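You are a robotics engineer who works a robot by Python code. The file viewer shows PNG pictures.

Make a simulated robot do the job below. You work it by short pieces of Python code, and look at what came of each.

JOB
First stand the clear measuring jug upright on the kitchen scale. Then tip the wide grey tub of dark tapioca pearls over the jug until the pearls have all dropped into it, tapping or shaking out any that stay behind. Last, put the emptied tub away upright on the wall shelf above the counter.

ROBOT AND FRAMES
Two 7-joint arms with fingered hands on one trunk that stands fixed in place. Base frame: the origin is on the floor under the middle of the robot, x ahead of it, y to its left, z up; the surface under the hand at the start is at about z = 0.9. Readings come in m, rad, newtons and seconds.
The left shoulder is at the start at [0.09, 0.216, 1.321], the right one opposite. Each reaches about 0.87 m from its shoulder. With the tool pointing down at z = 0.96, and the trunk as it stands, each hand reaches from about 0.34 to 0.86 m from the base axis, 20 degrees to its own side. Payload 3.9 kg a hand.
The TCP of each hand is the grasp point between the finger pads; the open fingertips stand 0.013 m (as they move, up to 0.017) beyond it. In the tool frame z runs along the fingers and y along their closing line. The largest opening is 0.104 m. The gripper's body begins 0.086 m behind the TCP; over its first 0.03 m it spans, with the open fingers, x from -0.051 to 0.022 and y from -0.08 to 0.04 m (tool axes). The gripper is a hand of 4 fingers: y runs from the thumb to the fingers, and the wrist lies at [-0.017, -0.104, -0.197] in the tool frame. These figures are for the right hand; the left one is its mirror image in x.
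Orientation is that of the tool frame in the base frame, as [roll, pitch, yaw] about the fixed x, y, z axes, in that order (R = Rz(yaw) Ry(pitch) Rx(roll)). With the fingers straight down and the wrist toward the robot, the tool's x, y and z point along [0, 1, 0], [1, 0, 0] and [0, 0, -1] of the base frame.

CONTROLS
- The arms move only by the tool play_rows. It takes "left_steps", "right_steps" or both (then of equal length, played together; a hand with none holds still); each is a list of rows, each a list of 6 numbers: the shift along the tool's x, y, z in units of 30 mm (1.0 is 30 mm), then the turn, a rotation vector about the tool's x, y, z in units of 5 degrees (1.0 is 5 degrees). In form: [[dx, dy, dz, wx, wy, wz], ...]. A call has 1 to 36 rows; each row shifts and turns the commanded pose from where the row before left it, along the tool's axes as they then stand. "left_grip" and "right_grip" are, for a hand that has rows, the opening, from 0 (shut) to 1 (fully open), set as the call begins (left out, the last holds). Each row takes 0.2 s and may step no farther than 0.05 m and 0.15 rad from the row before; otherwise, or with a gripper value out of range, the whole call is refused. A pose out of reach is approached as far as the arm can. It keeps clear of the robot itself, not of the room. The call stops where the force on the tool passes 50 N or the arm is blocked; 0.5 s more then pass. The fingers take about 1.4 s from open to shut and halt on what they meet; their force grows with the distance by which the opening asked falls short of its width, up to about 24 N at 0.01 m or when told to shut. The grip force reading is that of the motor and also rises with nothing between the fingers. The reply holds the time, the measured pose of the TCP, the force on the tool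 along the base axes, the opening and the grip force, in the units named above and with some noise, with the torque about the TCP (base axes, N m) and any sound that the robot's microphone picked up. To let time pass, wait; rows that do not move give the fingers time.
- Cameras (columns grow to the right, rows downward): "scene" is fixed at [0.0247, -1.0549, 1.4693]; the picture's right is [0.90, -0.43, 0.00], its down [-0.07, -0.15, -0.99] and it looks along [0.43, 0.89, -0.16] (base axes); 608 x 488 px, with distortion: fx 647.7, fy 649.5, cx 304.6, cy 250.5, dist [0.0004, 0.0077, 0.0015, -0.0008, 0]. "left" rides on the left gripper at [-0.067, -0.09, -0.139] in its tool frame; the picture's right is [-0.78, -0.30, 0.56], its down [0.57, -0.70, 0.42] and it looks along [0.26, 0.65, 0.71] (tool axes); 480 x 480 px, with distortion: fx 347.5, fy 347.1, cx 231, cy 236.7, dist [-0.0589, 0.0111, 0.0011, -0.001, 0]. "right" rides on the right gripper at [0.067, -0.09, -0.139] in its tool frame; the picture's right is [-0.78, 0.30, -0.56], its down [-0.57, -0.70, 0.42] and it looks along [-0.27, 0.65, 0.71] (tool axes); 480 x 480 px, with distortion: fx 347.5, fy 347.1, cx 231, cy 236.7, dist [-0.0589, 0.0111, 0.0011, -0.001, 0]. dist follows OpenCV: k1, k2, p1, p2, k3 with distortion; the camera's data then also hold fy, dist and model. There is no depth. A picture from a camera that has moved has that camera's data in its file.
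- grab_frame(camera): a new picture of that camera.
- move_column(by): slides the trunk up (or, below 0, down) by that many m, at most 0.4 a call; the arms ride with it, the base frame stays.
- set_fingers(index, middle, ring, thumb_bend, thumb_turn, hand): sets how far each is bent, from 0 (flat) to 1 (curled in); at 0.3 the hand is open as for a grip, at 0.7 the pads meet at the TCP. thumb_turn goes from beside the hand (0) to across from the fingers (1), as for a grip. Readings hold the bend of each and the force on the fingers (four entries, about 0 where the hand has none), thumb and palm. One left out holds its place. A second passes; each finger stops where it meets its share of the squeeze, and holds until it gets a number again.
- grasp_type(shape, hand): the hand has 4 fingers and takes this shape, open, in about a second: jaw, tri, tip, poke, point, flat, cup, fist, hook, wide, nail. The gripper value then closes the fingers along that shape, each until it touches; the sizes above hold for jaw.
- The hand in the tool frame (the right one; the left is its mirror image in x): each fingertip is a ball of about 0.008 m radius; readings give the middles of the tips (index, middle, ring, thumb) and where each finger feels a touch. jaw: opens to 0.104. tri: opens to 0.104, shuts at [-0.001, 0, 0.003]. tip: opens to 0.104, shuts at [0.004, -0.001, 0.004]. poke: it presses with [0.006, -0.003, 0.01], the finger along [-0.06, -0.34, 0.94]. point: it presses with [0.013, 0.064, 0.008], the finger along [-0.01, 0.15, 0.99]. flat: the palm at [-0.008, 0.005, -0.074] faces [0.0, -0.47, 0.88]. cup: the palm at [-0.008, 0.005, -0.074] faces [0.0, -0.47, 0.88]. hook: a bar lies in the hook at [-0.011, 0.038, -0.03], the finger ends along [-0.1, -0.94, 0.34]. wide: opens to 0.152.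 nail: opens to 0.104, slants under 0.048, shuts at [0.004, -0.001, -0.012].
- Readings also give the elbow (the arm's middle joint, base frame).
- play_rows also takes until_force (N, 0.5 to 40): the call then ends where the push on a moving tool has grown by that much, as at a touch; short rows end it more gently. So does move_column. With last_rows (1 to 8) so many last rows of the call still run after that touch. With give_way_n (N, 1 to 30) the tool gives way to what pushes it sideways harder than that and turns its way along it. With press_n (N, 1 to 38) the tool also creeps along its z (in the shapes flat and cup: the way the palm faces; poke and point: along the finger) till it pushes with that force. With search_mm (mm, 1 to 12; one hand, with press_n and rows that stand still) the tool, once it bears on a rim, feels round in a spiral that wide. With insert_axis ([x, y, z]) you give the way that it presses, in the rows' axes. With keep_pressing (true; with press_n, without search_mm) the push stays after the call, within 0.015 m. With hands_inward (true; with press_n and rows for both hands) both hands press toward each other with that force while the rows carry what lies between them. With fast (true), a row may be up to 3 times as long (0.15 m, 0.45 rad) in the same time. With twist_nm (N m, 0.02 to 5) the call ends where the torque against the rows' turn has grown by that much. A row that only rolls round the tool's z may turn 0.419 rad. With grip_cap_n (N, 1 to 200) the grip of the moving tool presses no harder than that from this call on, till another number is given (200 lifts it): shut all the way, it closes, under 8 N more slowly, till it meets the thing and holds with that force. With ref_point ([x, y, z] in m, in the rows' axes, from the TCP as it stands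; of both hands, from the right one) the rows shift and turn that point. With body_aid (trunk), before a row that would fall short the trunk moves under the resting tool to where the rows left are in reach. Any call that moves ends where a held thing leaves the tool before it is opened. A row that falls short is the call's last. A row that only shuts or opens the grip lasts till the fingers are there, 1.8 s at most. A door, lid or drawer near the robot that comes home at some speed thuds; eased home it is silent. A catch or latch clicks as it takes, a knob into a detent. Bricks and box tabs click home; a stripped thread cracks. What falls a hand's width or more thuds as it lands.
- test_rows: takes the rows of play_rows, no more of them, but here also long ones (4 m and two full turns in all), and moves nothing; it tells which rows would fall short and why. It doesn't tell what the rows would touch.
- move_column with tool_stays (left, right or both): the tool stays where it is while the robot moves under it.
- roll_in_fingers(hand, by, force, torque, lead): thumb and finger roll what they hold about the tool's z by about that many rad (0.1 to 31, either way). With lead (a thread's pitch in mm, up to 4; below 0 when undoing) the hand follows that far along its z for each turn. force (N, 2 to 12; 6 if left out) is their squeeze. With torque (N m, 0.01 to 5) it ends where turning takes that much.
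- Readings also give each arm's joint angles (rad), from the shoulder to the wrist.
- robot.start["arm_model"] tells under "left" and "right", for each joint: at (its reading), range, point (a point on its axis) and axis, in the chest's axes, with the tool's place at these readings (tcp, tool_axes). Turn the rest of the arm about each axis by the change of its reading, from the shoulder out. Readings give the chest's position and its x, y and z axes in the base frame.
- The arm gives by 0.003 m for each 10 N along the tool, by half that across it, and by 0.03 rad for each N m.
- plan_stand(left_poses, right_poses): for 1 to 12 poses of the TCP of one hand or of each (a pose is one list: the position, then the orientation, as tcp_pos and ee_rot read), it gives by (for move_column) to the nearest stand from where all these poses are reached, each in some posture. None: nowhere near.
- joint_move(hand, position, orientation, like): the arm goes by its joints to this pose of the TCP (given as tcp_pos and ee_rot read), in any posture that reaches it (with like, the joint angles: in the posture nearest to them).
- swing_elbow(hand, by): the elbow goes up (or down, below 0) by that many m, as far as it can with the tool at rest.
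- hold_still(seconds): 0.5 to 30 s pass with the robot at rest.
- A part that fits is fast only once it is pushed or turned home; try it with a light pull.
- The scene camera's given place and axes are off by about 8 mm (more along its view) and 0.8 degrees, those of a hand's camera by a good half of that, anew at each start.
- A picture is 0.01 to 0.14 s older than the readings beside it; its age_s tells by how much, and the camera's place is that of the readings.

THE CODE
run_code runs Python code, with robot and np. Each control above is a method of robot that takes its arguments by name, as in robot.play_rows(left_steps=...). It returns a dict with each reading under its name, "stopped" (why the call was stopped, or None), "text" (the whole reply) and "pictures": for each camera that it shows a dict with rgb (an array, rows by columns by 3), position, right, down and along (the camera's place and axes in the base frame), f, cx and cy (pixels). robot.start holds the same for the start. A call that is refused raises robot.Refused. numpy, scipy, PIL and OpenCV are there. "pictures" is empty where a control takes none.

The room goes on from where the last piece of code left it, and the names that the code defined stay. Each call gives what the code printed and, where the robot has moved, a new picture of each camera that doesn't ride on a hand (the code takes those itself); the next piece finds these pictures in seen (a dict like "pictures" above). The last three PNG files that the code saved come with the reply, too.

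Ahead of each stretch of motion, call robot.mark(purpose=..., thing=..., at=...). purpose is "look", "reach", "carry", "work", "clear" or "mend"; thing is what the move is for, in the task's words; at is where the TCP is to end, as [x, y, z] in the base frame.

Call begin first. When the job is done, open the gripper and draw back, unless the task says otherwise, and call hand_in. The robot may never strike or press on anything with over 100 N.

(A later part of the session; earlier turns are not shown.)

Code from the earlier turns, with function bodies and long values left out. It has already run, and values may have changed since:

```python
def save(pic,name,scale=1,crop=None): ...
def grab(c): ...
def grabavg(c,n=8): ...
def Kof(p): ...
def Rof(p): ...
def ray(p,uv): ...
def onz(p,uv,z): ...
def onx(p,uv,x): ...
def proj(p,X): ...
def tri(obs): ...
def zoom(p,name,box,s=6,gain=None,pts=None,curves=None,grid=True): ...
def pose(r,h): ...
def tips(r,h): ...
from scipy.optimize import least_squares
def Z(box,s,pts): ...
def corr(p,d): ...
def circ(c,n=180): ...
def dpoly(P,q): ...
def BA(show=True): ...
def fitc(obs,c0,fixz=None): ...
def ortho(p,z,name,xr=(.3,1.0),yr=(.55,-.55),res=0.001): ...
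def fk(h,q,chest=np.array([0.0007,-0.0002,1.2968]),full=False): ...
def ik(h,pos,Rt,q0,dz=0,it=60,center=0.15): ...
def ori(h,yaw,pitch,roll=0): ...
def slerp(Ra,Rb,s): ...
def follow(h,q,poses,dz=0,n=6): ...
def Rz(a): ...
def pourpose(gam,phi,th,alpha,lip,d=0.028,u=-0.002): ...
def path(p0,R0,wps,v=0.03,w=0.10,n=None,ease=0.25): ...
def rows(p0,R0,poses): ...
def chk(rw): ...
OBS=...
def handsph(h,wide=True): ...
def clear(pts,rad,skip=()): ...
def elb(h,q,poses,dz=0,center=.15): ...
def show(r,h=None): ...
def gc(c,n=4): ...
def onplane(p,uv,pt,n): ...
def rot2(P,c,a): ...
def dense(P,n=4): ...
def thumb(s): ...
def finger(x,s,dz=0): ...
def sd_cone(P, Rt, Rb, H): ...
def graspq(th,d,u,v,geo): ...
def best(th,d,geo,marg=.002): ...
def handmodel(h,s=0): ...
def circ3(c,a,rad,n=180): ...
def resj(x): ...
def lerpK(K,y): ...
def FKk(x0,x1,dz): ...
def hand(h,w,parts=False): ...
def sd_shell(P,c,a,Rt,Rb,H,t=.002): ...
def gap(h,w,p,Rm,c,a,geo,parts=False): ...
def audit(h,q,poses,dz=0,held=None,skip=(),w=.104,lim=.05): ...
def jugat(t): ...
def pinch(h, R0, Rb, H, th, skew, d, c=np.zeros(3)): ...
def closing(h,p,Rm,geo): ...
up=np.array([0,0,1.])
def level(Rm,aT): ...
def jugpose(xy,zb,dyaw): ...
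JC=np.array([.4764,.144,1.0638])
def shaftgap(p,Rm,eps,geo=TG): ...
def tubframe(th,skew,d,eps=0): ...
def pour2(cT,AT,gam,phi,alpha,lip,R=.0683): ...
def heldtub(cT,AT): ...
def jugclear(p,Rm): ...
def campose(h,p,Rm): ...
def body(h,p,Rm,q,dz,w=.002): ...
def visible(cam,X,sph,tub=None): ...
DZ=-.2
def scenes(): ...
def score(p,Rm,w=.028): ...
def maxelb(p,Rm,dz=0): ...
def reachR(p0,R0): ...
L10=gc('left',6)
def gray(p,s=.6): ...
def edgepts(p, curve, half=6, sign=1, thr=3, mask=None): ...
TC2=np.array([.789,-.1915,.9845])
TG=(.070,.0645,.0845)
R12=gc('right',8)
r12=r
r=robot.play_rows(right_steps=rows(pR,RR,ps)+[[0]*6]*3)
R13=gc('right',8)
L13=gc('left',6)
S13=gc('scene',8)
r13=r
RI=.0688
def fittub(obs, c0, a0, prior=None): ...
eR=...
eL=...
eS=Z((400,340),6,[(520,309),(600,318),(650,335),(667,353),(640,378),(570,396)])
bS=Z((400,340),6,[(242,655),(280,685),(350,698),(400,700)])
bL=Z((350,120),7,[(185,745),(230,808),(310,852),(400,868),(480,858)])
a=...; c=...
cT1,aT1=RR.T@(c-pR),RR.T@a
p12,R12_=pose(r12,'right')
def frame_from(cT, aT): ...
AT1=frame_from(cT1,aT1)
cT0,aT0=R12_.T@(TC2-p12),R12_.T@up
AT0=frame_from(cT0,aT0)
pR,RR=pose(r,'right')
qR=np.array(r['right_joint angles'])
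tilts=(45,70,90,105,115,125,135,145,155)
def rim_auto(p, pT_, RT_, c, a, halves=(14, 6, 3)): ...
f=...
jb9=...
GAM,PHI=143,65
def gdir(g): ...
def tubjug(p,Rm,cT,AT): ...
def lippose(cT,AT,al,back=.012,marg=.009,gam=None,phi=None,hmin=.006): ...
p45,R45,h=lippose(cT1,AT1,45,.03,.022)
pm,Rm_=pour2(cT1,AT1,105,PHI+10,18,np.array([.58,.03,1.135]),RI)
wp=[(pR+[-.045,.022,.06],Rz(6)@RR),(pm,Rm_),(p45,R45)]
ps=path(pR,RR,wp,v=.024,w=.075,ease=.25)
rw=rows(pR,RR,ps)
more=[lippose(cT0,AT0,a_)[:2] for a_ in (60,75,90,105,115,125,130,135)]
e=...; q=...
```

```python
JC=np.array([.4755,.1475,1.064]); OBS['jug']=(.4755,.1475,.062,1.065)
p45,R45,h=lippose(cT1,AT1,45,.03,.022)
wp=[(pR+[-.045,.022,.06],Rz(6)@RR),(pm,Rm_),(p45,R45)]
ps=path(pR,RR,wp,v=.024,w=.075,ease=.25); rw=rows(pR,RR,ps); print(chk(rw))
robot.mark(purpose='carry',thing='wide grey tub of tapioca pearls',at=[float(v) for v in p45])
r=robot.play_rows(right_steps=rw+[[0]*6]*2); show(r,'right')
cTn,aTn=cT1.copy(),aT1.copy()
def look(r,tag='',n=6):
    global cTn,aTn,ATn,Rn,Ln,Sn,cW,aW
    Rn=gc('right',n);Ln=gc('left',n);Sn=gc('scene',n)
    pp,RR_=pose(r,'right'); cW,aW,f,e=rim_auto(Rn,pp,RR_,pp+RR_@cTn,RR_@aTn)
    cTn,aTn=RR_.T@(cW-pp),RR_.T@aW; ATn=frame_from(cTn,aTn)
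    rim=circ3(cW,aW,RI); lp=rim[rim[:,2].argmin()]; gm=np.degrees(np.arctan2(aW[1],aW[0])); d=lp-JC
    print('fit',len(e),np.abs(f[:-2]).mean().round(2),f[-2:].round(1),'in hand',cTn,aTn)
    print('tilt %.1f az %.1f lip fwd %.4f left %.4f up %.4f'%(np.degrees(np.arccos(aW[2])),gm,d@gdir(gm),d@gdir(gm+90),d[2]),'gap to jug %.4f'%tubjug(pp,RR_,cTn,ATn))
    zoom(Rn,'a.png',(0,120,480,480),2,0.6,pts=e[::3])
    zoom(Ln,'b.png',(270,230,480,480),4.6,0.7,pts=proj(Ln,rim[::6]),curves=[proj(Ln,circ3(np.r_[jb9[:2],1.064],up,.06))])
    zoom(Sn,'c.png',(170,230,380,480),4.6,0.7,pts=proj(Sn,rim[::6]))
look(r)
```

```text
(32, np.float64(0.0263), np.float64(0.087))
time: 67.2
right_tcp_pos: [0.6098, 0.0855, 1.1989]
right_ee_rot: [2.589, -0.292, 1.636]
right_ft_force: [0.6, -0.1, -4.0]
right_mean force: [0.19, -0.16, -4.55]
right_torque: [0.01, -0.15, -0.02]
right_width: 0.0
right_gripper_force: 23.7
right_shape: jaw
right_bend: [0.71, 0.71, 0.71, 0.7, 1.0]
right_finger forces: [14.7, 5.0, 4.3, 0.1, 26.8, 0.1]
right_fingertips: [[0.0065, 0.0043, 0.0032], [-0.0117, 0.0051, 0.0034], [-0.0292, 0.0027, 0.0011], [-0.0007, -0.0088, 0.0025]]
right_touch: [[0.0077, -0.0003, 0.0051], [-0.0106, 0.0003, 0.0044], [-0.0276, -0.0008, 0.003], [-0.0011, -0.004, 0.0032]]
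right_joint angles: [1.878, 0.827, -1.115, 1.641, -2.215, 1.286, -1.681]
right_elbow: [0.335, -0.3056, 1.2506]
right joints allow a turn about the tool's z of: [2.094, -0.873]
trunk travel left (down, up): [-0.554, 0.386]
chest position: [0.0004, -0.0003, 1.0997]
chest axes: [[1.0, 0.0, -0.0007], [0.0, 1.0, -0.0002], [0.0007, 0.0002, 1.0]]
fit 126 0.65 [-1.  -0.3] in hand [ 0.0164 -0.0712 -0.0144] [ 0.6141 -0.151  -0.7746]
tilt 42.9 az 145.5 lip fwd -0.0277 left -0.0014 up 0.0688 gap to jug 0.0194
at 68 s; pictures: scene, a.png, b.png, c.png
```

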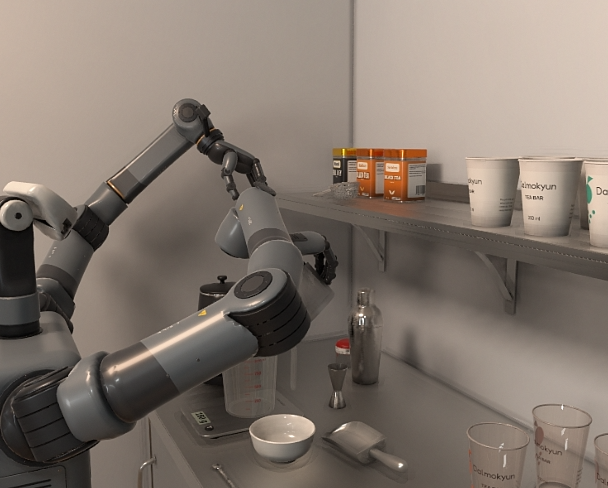

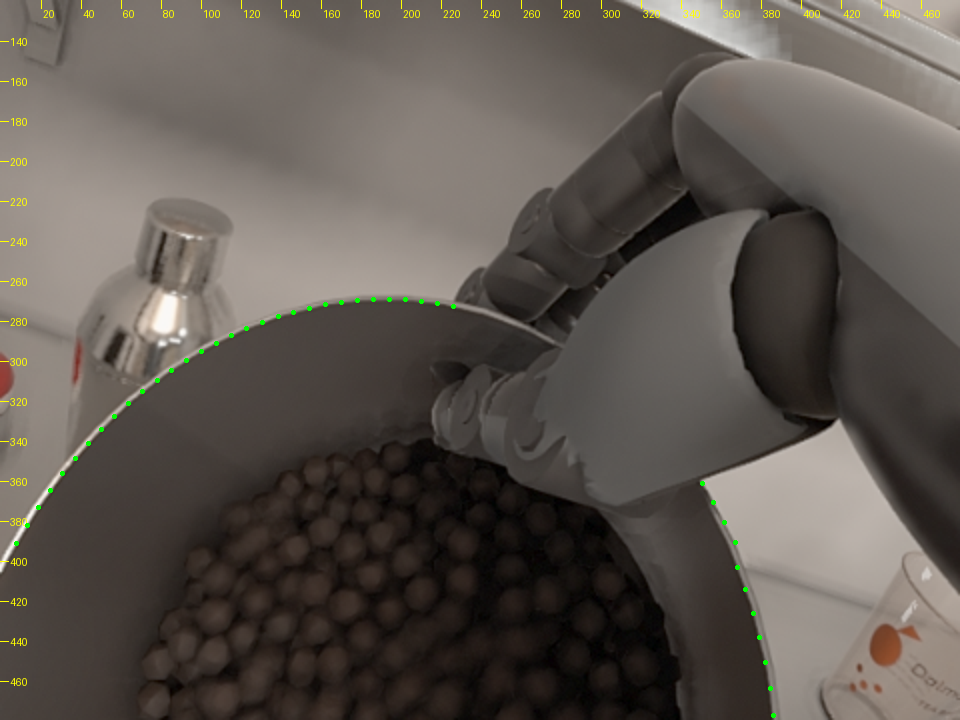

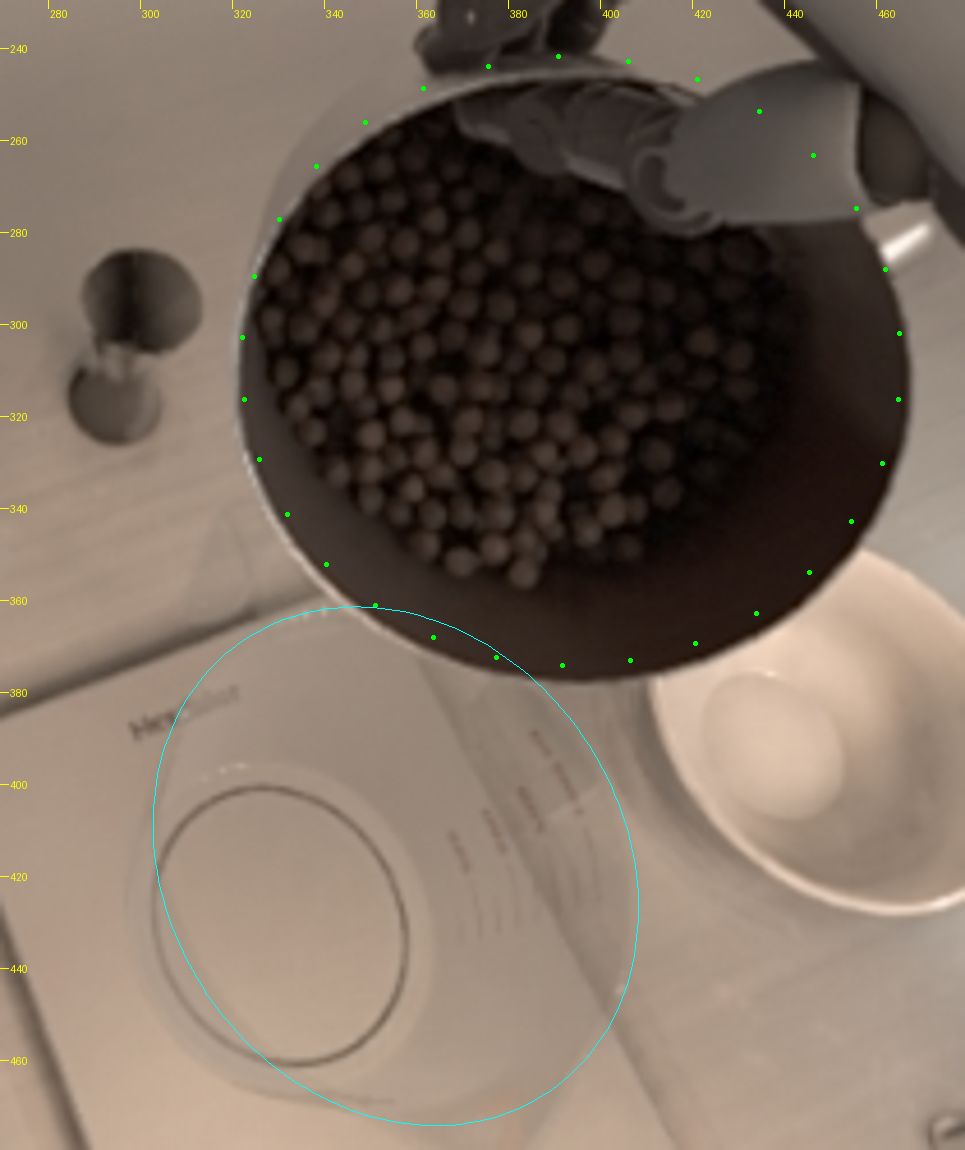

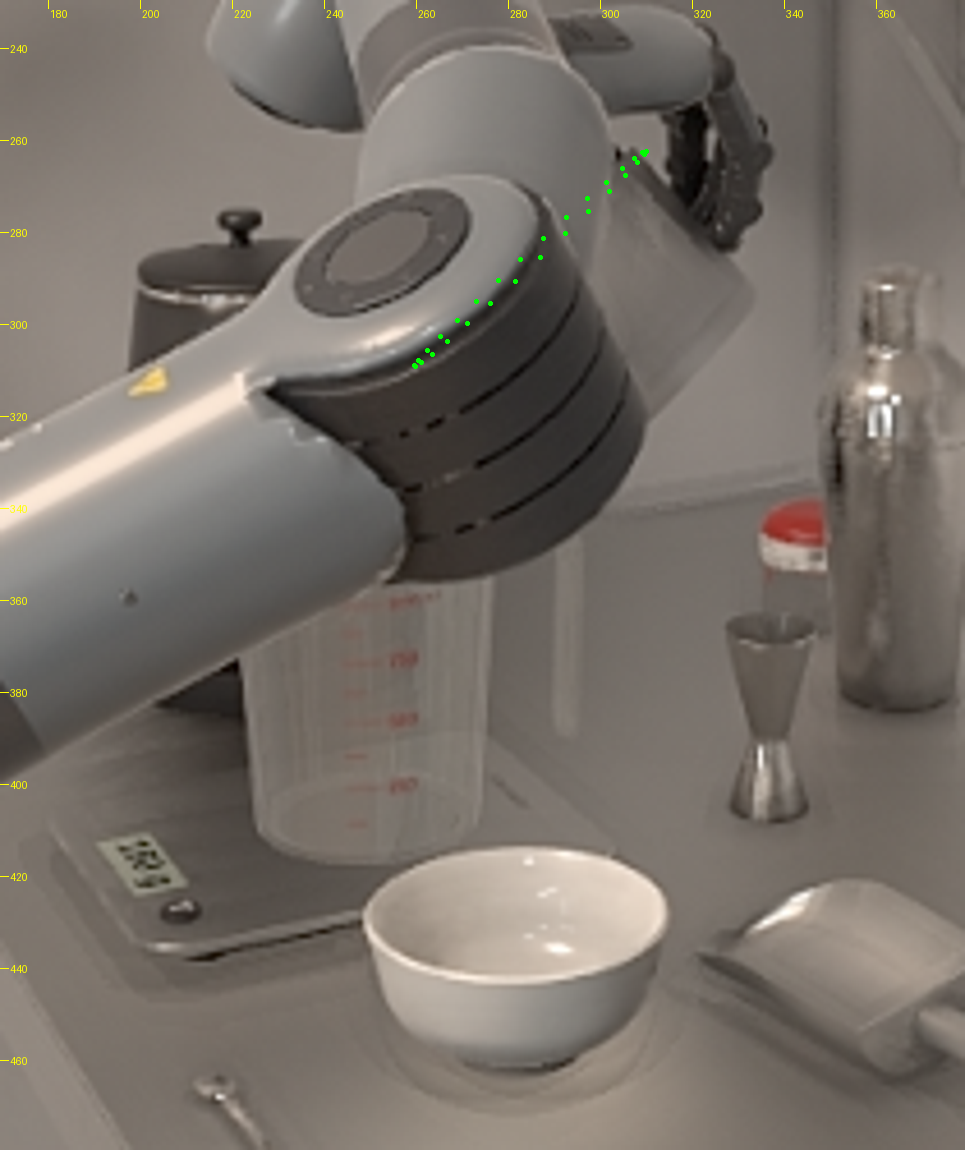

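```python
def shifted(p,d): q=dict(p); q['position']=p['position']+d; return q
def jointfit(pp,c,a,eR,eL,dL0=np.zeros(3),sL=.005,extra=()):
    a0=a/np.linalg.norm(a); e1=np.cross(a0,[.3,.5,.1]); e1/=np.linalg.norm(e1); e2=np.cross(a0,e1)
    def un(x):
        a=a0+x[3]*e1+x[4]*e2; return x[:3],a/np.linalg.norm(a),x[5:8]
    def res(x):
        c,a,d=un(x); rim=circ3(c,a,RI); v=c-pp
        rr=list(dpoly(proj(Rn,rim),eR)/1.5)+[(np.linalg.norm(v-a*(v@a))-.0682)/.001,(v@a-.033)/.003]+list((d-dL0)/sL)
        if len(eL): rr+=list(dpoly(proj(shifted(Ln,d),rim),eL)/1.)
        for p,q,rad,dep,sg in extra: rr+=list(dpoly(proj(p,circ3(c-dep*a,a,rad)),q)/sg)
        return np.array(rr)
    s=least_squares(res,np.r_[c,0,0,dL0],x_scale=.01,loss='soft_l1'); return (*un(s.x),s.fun)
pR,RR=pose(r,'right'); _,_,f,eR=rim_auto(Rn,pR,RR,cW,aW)
eL=edgepts(Ln,proj(Ln,circ3(cW,aW,RI))+[0,3.3],3,thr=3,mask=lambda u:not(u[0]>412 and u[1]<282))
c,a,dL,f=jointfit(pR,cW,aW,eR,eL); print(c,a,dL,len(eL),np.abs(f[:len(eR)]).mean(),np.abs(f[-len(eL):]).mean(),f[len(eR):len(eR)+2])
print('in hand',RR.T@(c-pR),RR.T@a,'tilt',np.degrees(np.arccos(a[2])))
Ls=shifted(Ln,dL)
ring=edgepts(Ln,proj(Ln,circ3(np.r_[jb9[:2],.921],up,.0421)),2.5,thr=1.5)
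jb,e=fitc([(Ls,ring)],[.479,.15,.921,.042],.921); print('jug base, right-hand frame',jb,e)
jrp=Z((285,330),7.5,[(350,259),(375,252),(405,246),(452,239),(902,847),(700,340),(860,527),(800,985),(700,1040),(600,1057),(500,1046),(180,450)])
print('jug rim',fitc([(Ls,jrp)],[.479,.15,1.064,.06],1.064))
print('scene check: tub corner',proj(Sn,circ3(c-.0845*a,a,.0645))[:,0].max(),'seen',170+753/4.6-.5,' jug',proj(Sn,np.r_[jb[:2],.99]),proj(Sn,[.4764,.144,.99]))
```

```text
[0.5374 0.1059 1.1797] [-0.5682  0.4353  0.6984] [ 0.0016 -0.0012 -0.0009] 154 0.2461880483352193 0.16994850751687668 [0.2296 1.2082]
in hand [ 0.0185 -0.0738 -0.0154] [ 0.6525 -0.1786 -0.7365] tilt 45.70344284934055
jug base, right-hand frame [0.4769 0.1509 0.921  0.0419] 0.1069722716394497
jug rim (array([0.4777, 0.15  , 1.064 , 0.0579]), np.float64(0.9102016163995846))
scene check: tub corner 335.4957749555515 seen 333.19565217391306  jug [[248.736  373.6022]] [[249.6978 374.696 ]]
at 68 s; pictures: none, as the robot has not moved
```

```python
JC=np.array([.478,.150,1.064]); OBS['jug']=(.478,.15,.062,1.065)
cTn,aTn=RR.T@(c-pR),RR.T@a; ATn=frame_from(cTn,aTn); dLfix=dL.copy()
def state(pp,RR_):
    c=pp+RR_@cTn; a=RR_@aTn; rim=circ3(c,a,RI,720); lp=rim[rim[:,2].argmin()]; gm=np.degrees(np.arctan2(a[1],a[0])); d=lp-JC
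    v=(RR_@ATn).T@(lp-c)
    return dict(tilt=np.degrees(np.arccos(a[2])),gam=gm,phi=np.degrees(np.arctan2(v[1],v[0])),fwd=d@gdir(gm),left=d@gdir(gm+90),up=d[2])
def look(r,n=6,useL=True,Lmask=None):
    global cTn,aTn,ATn,Rn,Ln,Sn,cW,aW,eR,eL
    Rn=gc('right',n);Ln=gc('left',n);Sn=gc('scene',n)
    pp,RR_=pose(r,'right'); c0,a0=pp+RR_@cTn,RR_@aTn
    cW,aW,f,eR=rim_auto(Rn,pp,RR_,c0,a0)
    eL=np.zeros((0,2))
    if useL:
        q=np.array(r['right_joint angles']); sph=body('right',pp,RR_,q,r['chest position'][2]-1.2968); sph[:,3]+=.004
        rim=circ3(c0,a0,RI); ok=visible(Ln,rim,sph); uv=proj(shifted(Ln,dLfix),rim)
        good=uv[ok]; mk=lambda u:np.linalg.norm(good-u,axis=1).min()<1.5 and (Lmask is None or Lmask(u))
        eL=edgepts(Ln,uv,5,thr=3,mask=mk).reshape(-1,2)
    cW,aW,d,f=jointfit(pp,c0,a0,eR,eL,dLfix,.001)
    old=(cTn,aTn); cTn,aTn=RR_.T@(cW-pp),RR_.T@aW; ATn=frame_from(cTn,aTn)
    print('fit R',len(eR),np.abs(f[:len(eR)]).mean().round(2),'L',len(eL),np.abs(f[len(eR)+5:]).mean().round(2) if len(eL) else None,'in hand',cTn,aTn)
    print({k:round(float(v),4) for k,v in state(pp,RR_).items()},'gap to jug %.4f'%tubjug(pp,RR_,cTn,ATn))
    rim=circ3(cW,aW,RI); Ls=shifted(Ln,dLfix)
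    zoom(Rn,'a.png',(0,200,480,480),2,0.6,pts=eR[::3])
    zoom(Ln,'b.png',(270,260,480,480),4.8,0.7,pts=proj(Ls,rim[::6]),curves=[proj(Ls,circ3(JC,up,.058))])
    zoom(Sn,'c.png',(165,235,360,475),4.8,0.7,pts=proj(Sn,np.vstack([rim[::6],tips(r,'right')])))
def tiltto(r,al,back,marg,rate,side=0.,gam=None,phi=None,still=2,hmin=.006,test=False):
    pp,RR_=pose(r,'right'); s0=state(pp,RR_); gam=GAM if gam is None else gam; phi=s0['phi'] if phi is None else phi
    n=max(4,int(np.ceil(abs(al-s0['tilt'])/(rate*.2))))
    w=np.minimum(1,np.minimum(np.arange(n)+.5,n-np.arange(n)-.5)/1.5); u=np.cumsum(w)/w.sum(); ps=[]
    h0=lippose(cTn,ATn,s0['tilt'],-s0['fwd'],marg,s0['gam'],s0['phi'],hmin)[2]
    for t in u:
        k=min(1,t*1.6); k=k*k*(3-2*k)
        a_=s0['tilt']+(al-s0['tilt'])*t; b_=-s0['fwd']+(back+s0['fwd'])*k; g_=s0['gam']+(gam-s0['gam'])*t; f_=s0['phi']+(phi-s0['phi'])*t
        p,Rm,h=lippose(cTn,ATn,a_,b_,marg,g_,f_,hmin)
        ps.append((p+gdir(g_+90)*(s0['left']+(side-s0['left'])*k)+[0,0,(s0['up']-h0)*(1-k)],Rm))
    P=np.array([pp]+[p for p,_ in ps]); P[1:-1]=(P[:-2]+2*P[1:-1]+P[2:])/4; ps=[(p,Rm) for p,(_,Rm) in zip(P[1:],ps)]
    rw=rows(pp,RR_,ps)+[[0]*6]*still
    t=robot.test_rows(right_steps=rw)['text'].split('\n')[0]
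    print(chk(rw),'min gap %.4f'%min(tubjug(p,Rm,cTn,ATn) for p,Rm in ps),'hand %.3f'%min(jugclear(p,Rm) for p,Rm in ps),t,{k:round(float(v),4) for k,v in state(*ps[-1]).items()})
    if test or 'every row' not in t: return r
    robot.mark(purpose='work',thing='tapioca pearls from the grey tub into the jug',at=[float(v) for v in ps[-1][0]])
    r=robot.play_rows(right_steps=rw)
    print({k:r[k] for k in ('time','stopped','right_mean force','right_torque','right_finger forces','right_joint angles') if k in r},[l for l in r['text'].split('\n') if 'sound' in l or 'heard' in l or 'short' in l])
    return r
r=tiltto(r,64,.017,.011,9)
look(r)
```

```text
(13, np.float64(0.0049), np.float64(0.033)) min gap 0.0113 hand 0.118 every row is in reach {'tilt': 64.0, 'gam': 143.0, 'phi': 65.6199, 'fwd': -0.017, 'left': -0.0003, 'up': 0.032}
{'time': 70.8, 'stopped': None, 'right_mean force': [-0.28, 0.03, -4.17], 'right_torque': [0.03, -0.13, 0.02], 'right_finger forces': [15.5, 4.8, 2.7, 0.0, 26.5, 0.1], 'right_joint angles': [1.981, 0.768, -1.215, 1.792, -2.443, 1.398, -1.632]} []
fit R 115 0.26 L 140 0.23 in hand [ 0.0216 -0.0754 -0.0175] [ 0.6526 -0.1667 -0.7391]
{'tilt': 63.1852, 'gam': 142.7956, 'phi': 66.303, 'fwd': -0.0114, 'left': -0.0003, 'up': 0.0345} gap to jug 0.0111
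at 72 s; pictures: scene, a.png, b.png, c.png
```

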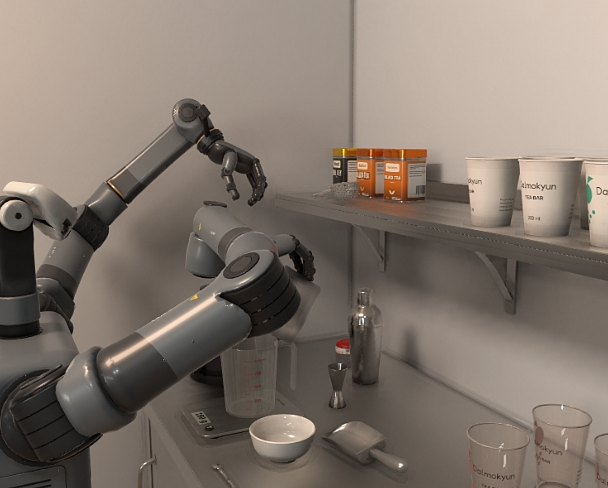

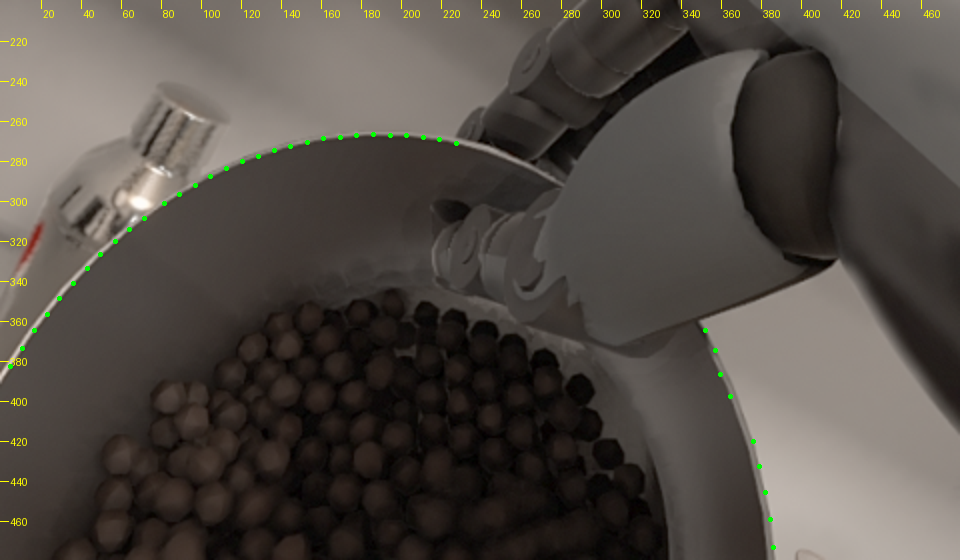

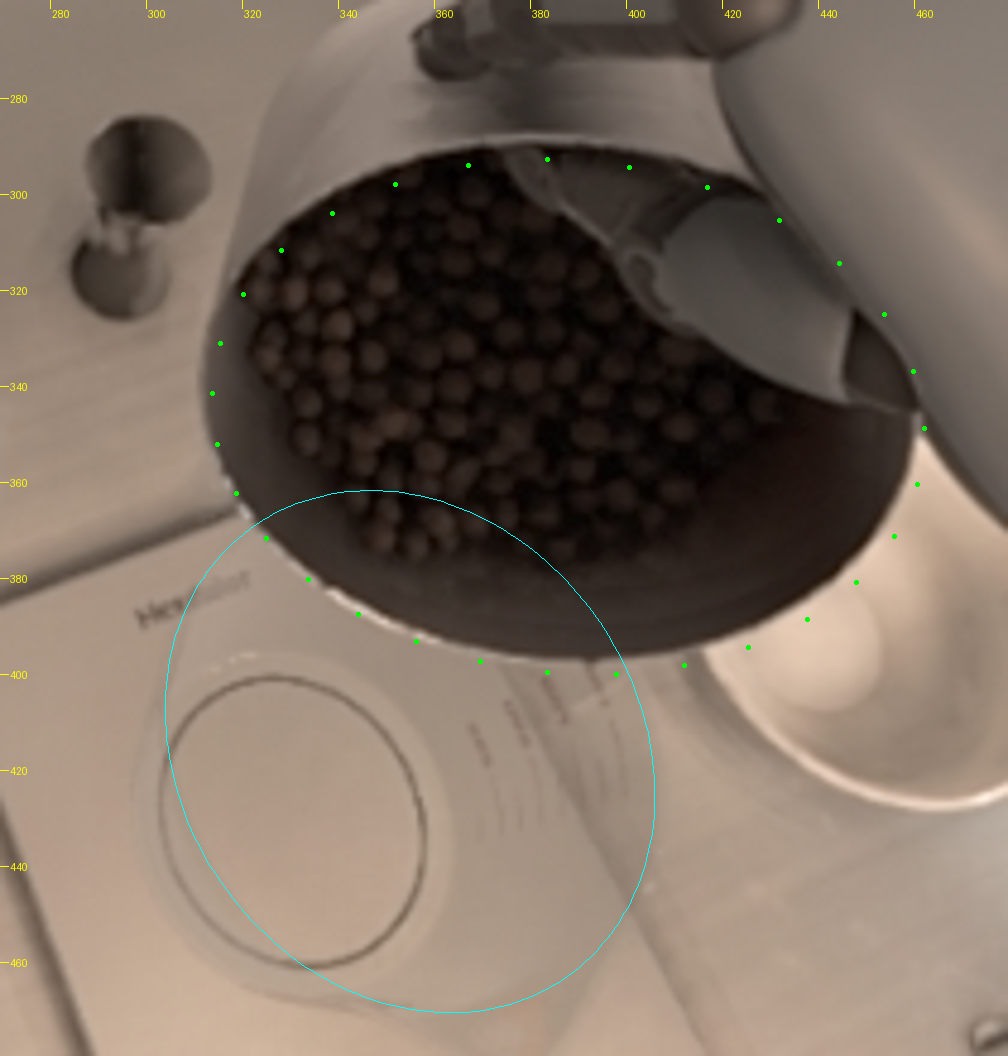

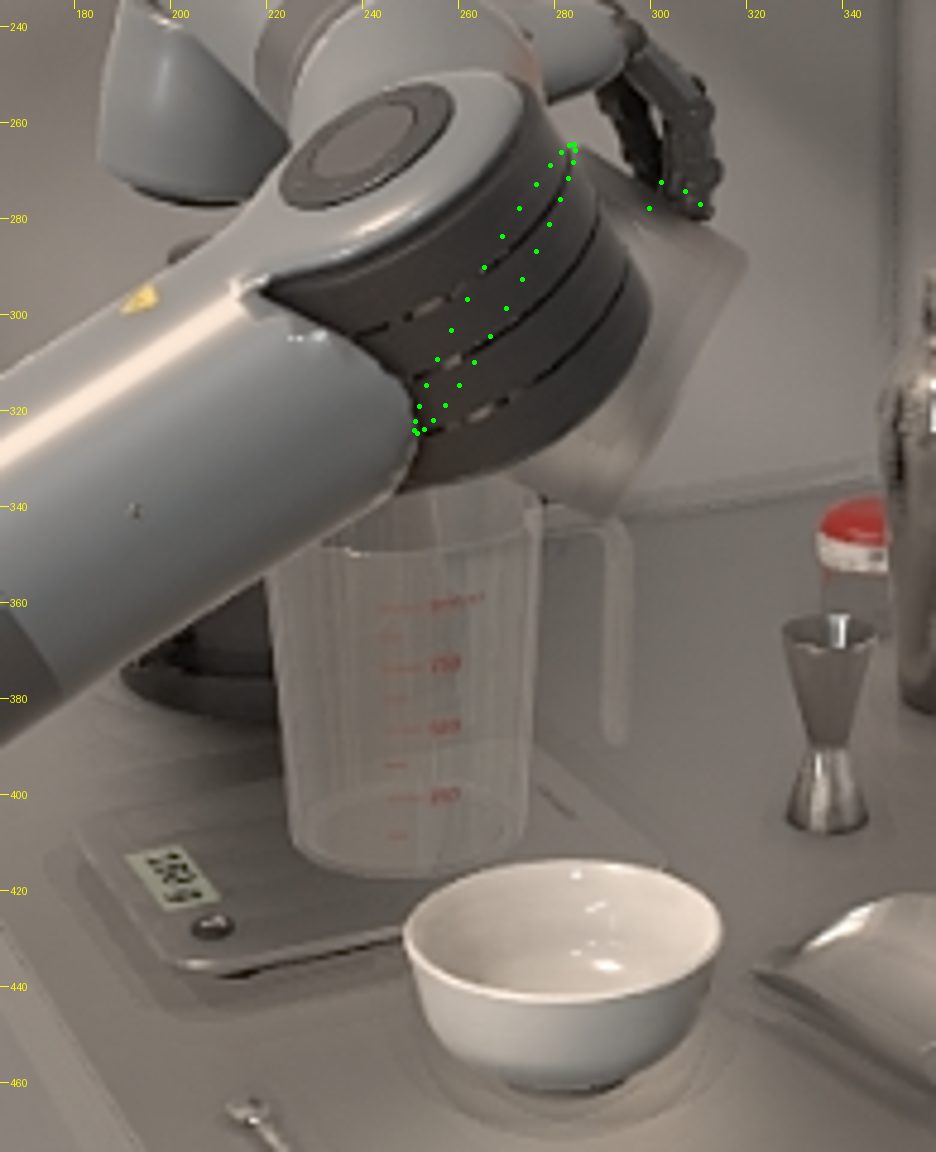

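```python
Lfix={k:v for k,v in Ln.items() if k!='rgb'}
ring=edgepts(Ln,proj(Ln,circ3(np.r_[jb9[:2],.921],up,.0421)),2.5,thr=1.5)
jbL,e=fitc([(Ln,ring)],[.476,.15,.921,.042],.921); JCL=np.array([jbL[0]+.0006,jbL[1]-.0006,1.064]); print(JCL,e)
dLfix=np.zeros(3)
def look(r,n=3,useL=True,Lmask=None,upd=True):
    global cTn,aTn,ATn,Rn,Ln,Sn,cW,aW,eR,eL,JC,dLfix
    Rn=gc('right',n);Ln=gc('left',n);Sn=gc('scene',n); Ln.update(Lfix)
    pp,RR_=pose(r,'right'); c0,a0=pp+RR_@cTn,RR_@aTn
    # right camera rides on the hand: use the pose of these readings
    cam=campose('right',pp,RR_); Rn.update({k:cam[k] for k in ('position','right','down','along')})
    cW,aW,f,eR=rim_auto(Rn,pp,RR_,c0,a0)
    eL=np.zeros((0,2))
    if useL:
        q=np.array(r['right_joint angles']); sph=body('right',pp,RR_,q,r['chest position'][2]-1.2968); sph[:,3]+=.005
        rim=circ3(c0,a0,RI); ok=visible(Ln,rim,sph); uv=proj(shifted(Ln,dLfix),rim)
        good=uv[ok]; mk=lambda u:np.linalg.norm(good-u,axis=1).min()<1.5 and (Lmask is None or Lmask(u))
        eL=edgepts(Ln,uv,6,thr=3,mask=mk).reshape(-1,2)
    cW,aW,d,f=jointfit(pp,c0,a0,eR,eL,dLfix,.003)
    cTn,aTn=RR_.T@(cW-pp),RR_.T@aW; ATn=frame_from(cTn,aTn)
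    if len(eL)>20 and upd: dLfix=d; JC=JCL+d*[1,1,0]
    print('fit R',len(eR),np.abs(f[:len(eR)]).mean().round(2),'L',len(eL),np.abs(f[len(eR)+5:]).mean().round(2) if len(eL) else None,'in hand',cTn,aTn,'dL',d,'JC',JC)
    print({k:round(float(v),4) for k,v in state(pp,RR_).items()},'gap to jug %.4f'%tubjug(pp,RR_,cTn,ATn))
    rim=circ3(cW,aW,RI); Ls=shifted(Ln,dLfix)
    zoom(Rn,'a.png',(0,200,480,480),2,0.6,pts=eR[::3])
    zoom(Ln,'b.png',(270,270,480,480),4.8,0.65,pts=proj(Ls,rim[::6]),curves=[proj(Ln,circ3(JCL,up,.058))])
    zoom(Sn,'c.png',(165,235,360,475),4.8,0.7,pts=proj(Sn,np.vstack([rim[::6],tips(r,'right')])))
look(r)
r=tiltto(r,74,.014,.010,5,still=3)
look(r)
```

```text
[0.4759 0.1511 1.064 ] 0.11567284039100109
fit R 118 0.31 L 139 0.22 in hand [ 0.02   -0.0746 -0.0176] [ 0.6527 -0.1701 -0.7383] dL [-0.0007 -0.004  -0.0032] JC [0.4752 0.1471 1.064 ]
{'tilt': 63.3741, 'gam': 142.8636, 'phi': 65.604, 'fwd': -0.0136, 'left': -0.0029, 'up': 0.0349} gap to jug 0.0122
(14, np.float64(0.0022), np.float64(0.019)) min gap 0.0103 hand 0.115 every row is in reach {'tilt': 74.0, 'gam': 143.0, 'phi': 65.7816, 'fwd': -0.014, 'left': 0.0002, 'up': 0.021}
{'time': 75.3, 'stopped': None, 'right_mean force': [0.27, 0.17, -4.18], 'right_torque': [0.07, -0.08, 0.04], 'right_finger forces': [15.9, 4.6, 1.8, 0.0, 26.3, 0.0], 'right_joint angles': [2.037, 0.733, -1.278, 1.88, -2.573, 1.477, -1.616]} []
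fit R 119 0.19 L 134 0.3 in hand [ 0.0214 -0.0732 -0.0174] [ 0.6454 -0.1455 -0.7499] dL [-0.0001 -0.0041 -0.0061] JC [0.4758 0.1471 1.064 ]
{'tilt': 72.2597, 'gam': 143.2448, 'phi': 67.2351, 'fwd': -0.0102, 'left': -0.0012, 'up': 0.022} gap to jug 0.0076
at 75 s; pictures: scene, a.png, b.png, c.png
```

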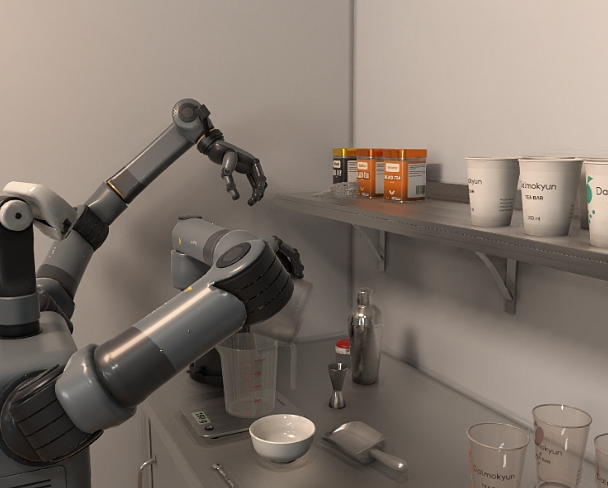

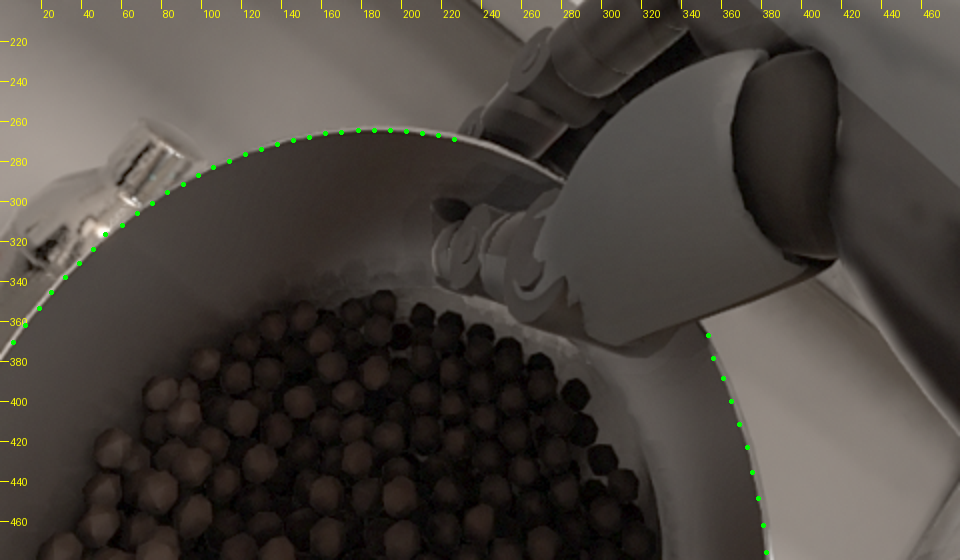

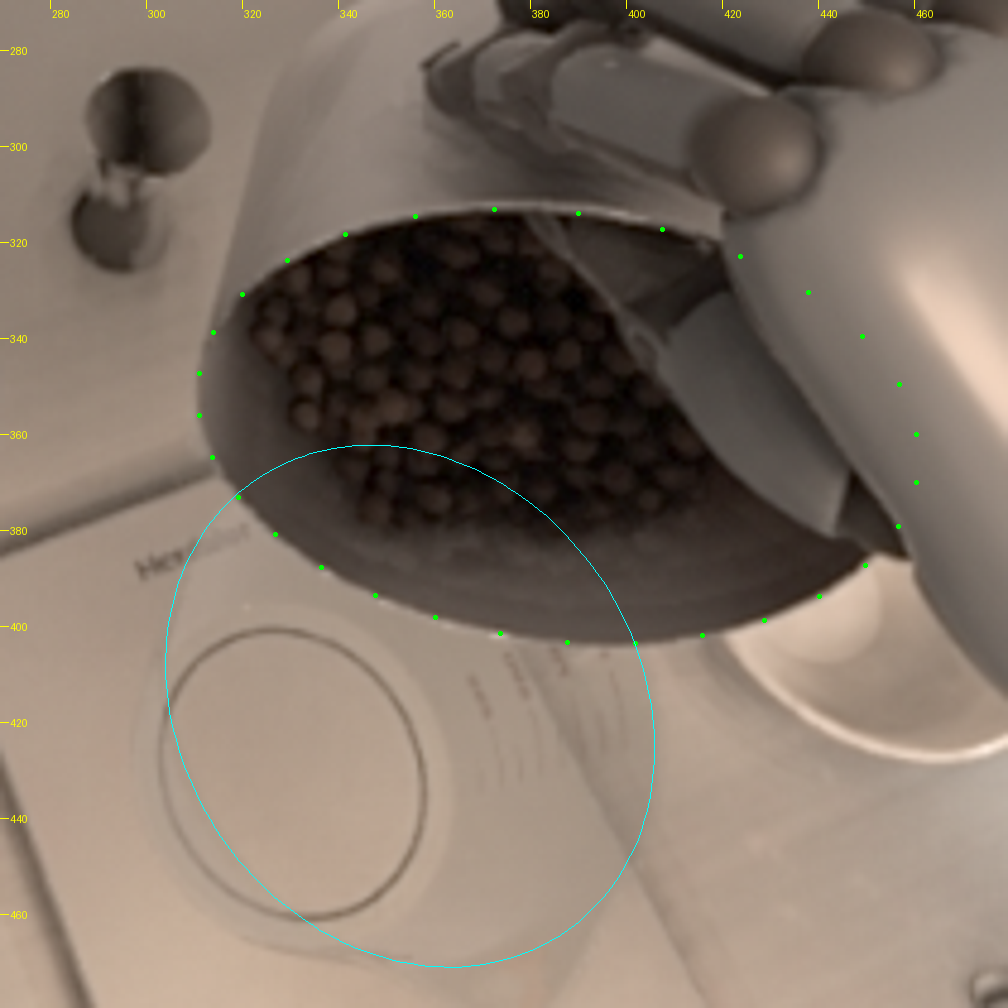

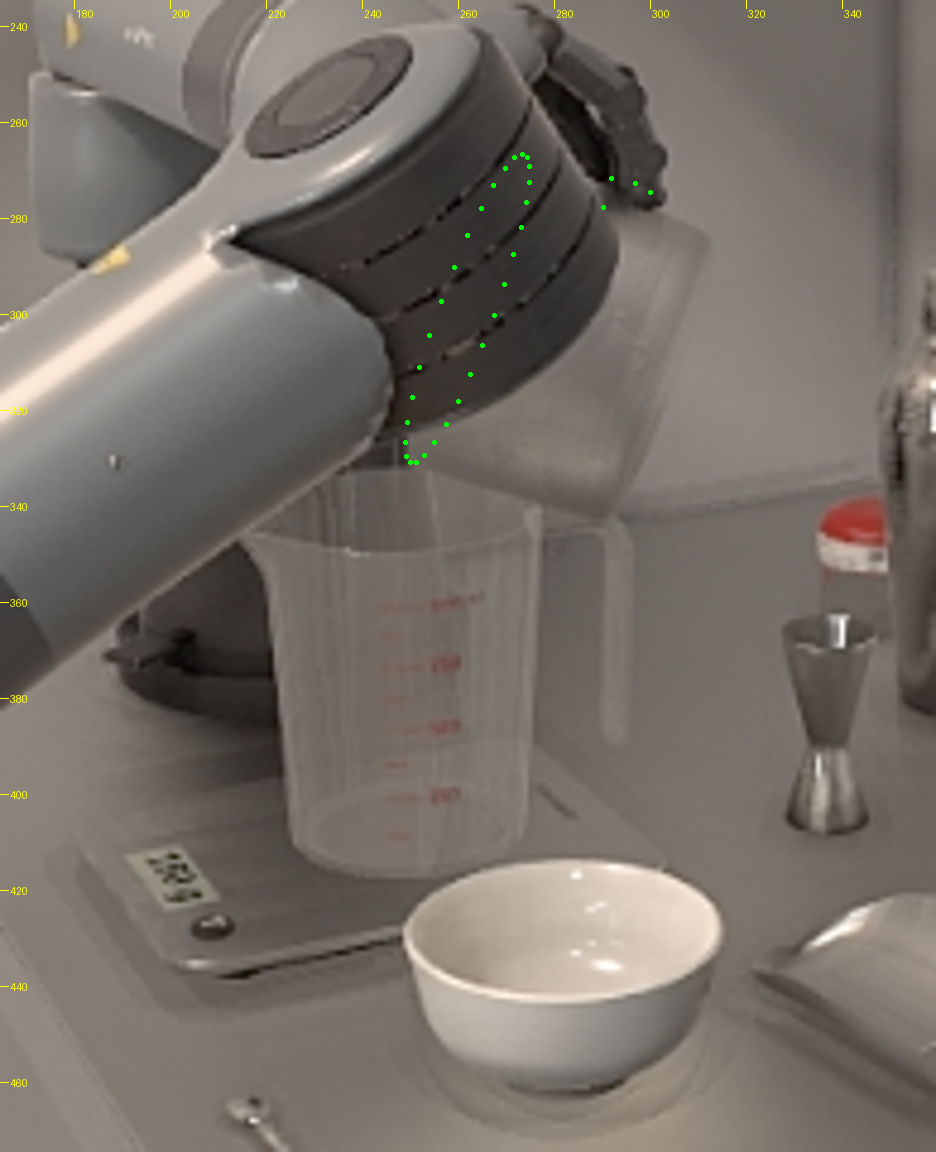

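```python
r=tiltto(r,82,.019,.009,4,still=4)
look(r)
```

```text
(17, np.float64(0.0018), np.float64(0.015)) min gap 0.0079 hand 0.099 every row is in reach {'tilt': 82.0, 'gam': 143.0, 'phi': 67.2006, 'fwd': -0.019, 'left': -0.0, 'up': 0.014}
{'time': 78.8, 'stopped': None, 'right_mean force': [0.19, 0.0, -4.23], 'right_torque': [0.08, -0.03, -0.01], 'right_finger forces': [16.5, 3.8, 1.6, 0.1, 25.7, 0.1], 'right_joint angles': [2.08, 0.696, -1.335, 1.929, -2.686, 1.534, -1.639]} []
fit R 112 0.17 L 112 0.55 in hand [ 0.0223 -0.0727 -0.0185] [ 0.6486 -0.1166 -0.7521] dL [-0.0014 -0.0037 -0.0038] JC [0.4745 0.1475 1.064 ]
{'tilt': 80.5689, 'gam': 142.176, 'phi': 67.3534, 'fwd': -0.0171, 'left': -0.0009, 'up': 0.0155} gap to jug 0.0100
at 79 s; pictures: scene, a.png, b.png, c.png
```

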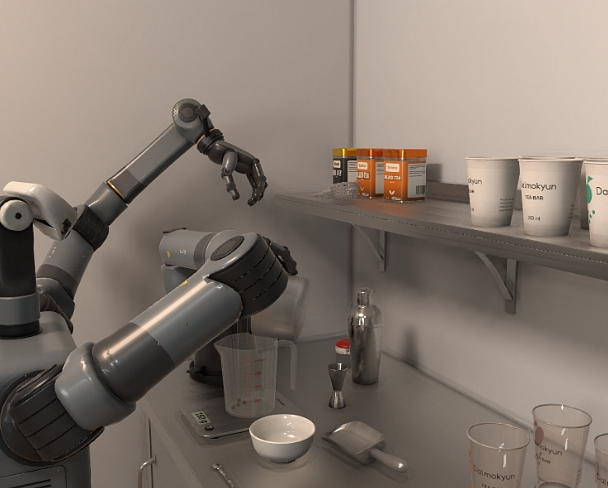

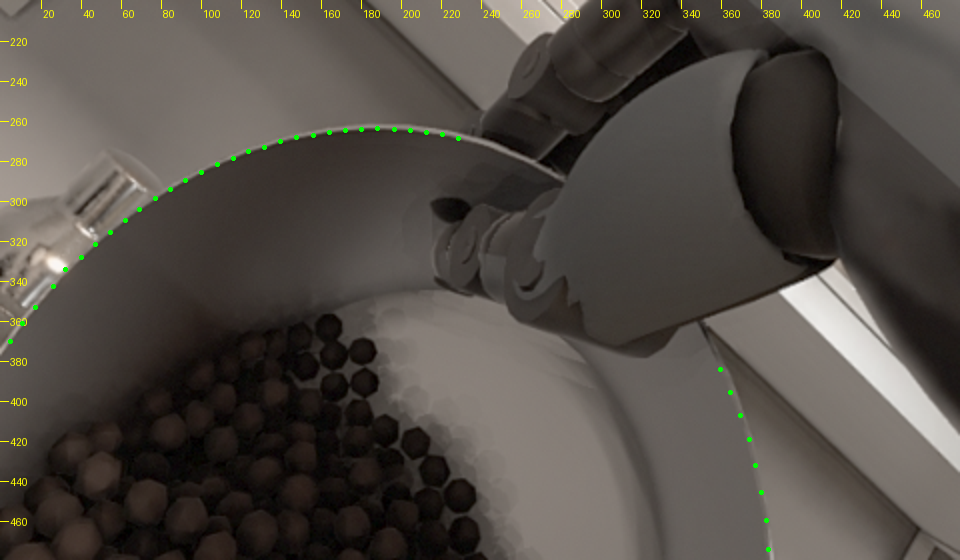

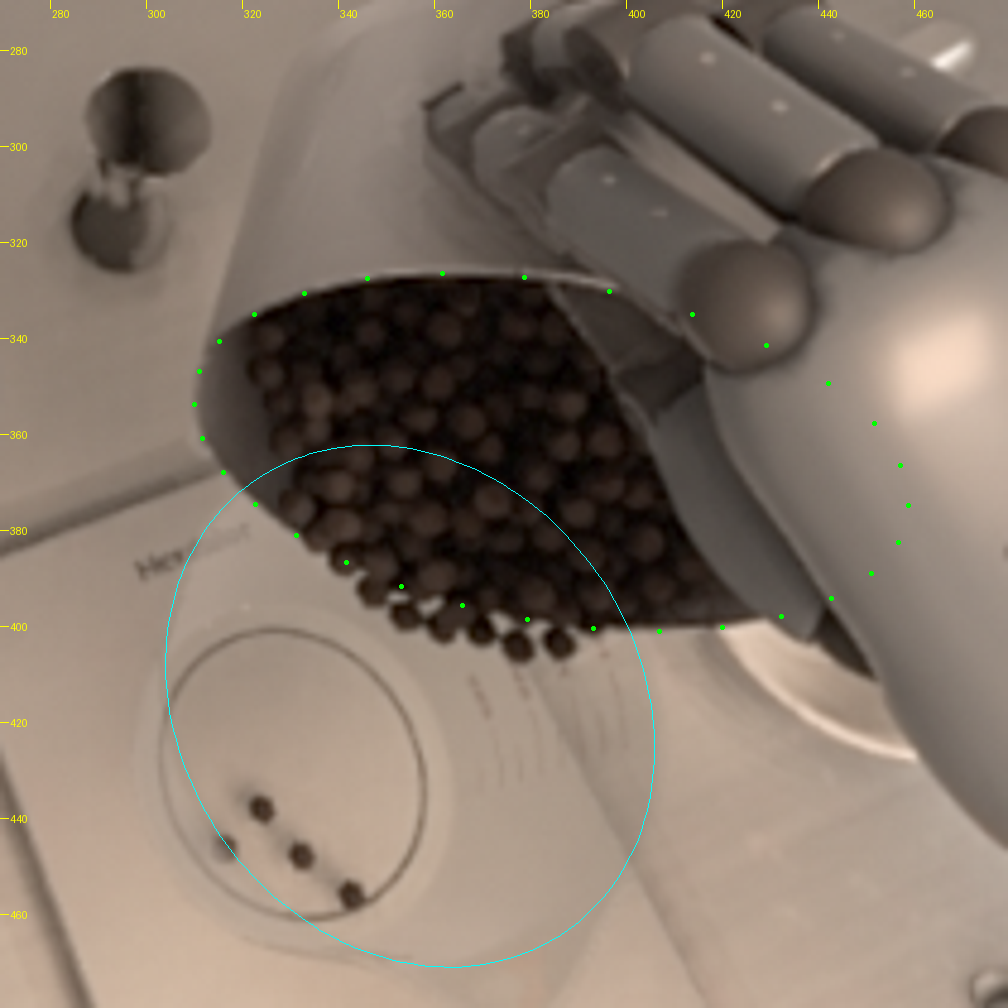

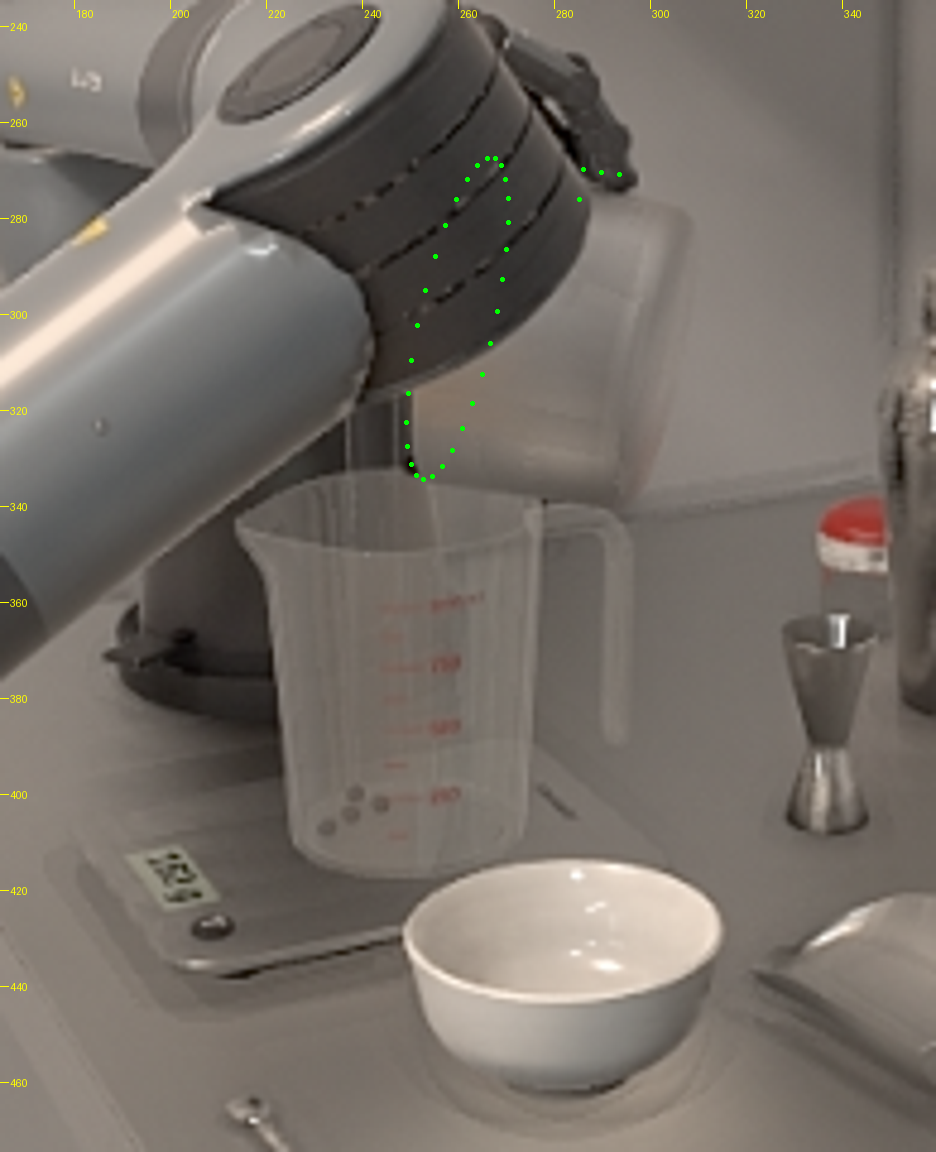

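```python
def onwall(p,uv,c,a,rad=.0625):
    o,d=ray(p,uv); o2=(o-c)-a*((o-c)@a); d2=d-a*(d@a); A=d2@d2;B=2*o2@d2;C=o2@o2-rad**2
    t=(-B+np.sqrt(max(0,B*B-4*A*C)))/(2*A); return o+t*d
Ls=shifted(Ln,dLfix); gm=state(*pose(r,'right'))['gam']
for uv in Z((270,270),4.8,[(262,340),(268,375),(290,440),(300,505),(345,558),(405,615),(520,645),(562,643),(620,600),(690,590)]):
    X=onwall(Ls,uv,cW,aW)-JC; print(uv.round(),'fwd %.3f left %.3f up %.3f'%(X@gdir(gm),X@gdir(gm+90),X[2]))
r=tiltto(r,85.5,.016,.008,3,still=5)
look(r)
```

```text
[324. 340.] fwd -0.054 left -0.055 up 0.046
[325. 348.] fwd -0.048 left -0.051 up 0.042
[330. 361.] fwd -0.037 left -0.043 up 0.035
[332. 375.] fwd -0.023 left -0.037 up 0.033
[341. 386.] fwd -0.016 left -0.024 up 0.027
[354. 398.] fwd -0.009 left -0.009 up 0.024
[378. 404.] fwd -0.010 left 0.017 up 0.026
[387. 403.] fwd -0.012 left 0.025 up 0.029
[399. 394.] fwd -0.024 left 0.036 up 0.033
[413. 392.] fwd -0.028 left 0.047 up 0.043
(14, np.float64(0.0018), np.float64(0.011)) min gap 0.0083 hand 0.087 every row is in reach {'tilt': 85.5, 'gam': 143.0, 'phi': 67.2505, 'fwd': -0.016, 'left': -0.0001, 'up': 0.01}
{'time': 82.1, 'stopped': None, 'right_mean force': [-0.13, 0.19, -4.41], 'right_torque': [0.12, -0.02, 0.02], 'right_finger forces': [17.5, 3.6, 0.9, 0.0, 26.1, 0.1], 'right_joint angles': [2.149, 0.667, -1.407, 1.95, -2.712, 1.557, -1.614]} []
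fit R 117 0.28 L 102 0.73 in hand [ 0.0229 -0.0724 -0.0204] [ 0.6412 -0.0938 -0.7616] dL [-0.0006 -0.0025 -0.002 ] JC [0.4753 0.1486 1.064 ]
{'tilt': 83.9473, 'gam': 142.7145, 'phi': 66.7129, 'fwd': -0.0131, 'left': 0.0005, 'up': 0.0105} gap to jug 0.0091
at 82 s; pictures: scene, a.png, b.png, c.png
```

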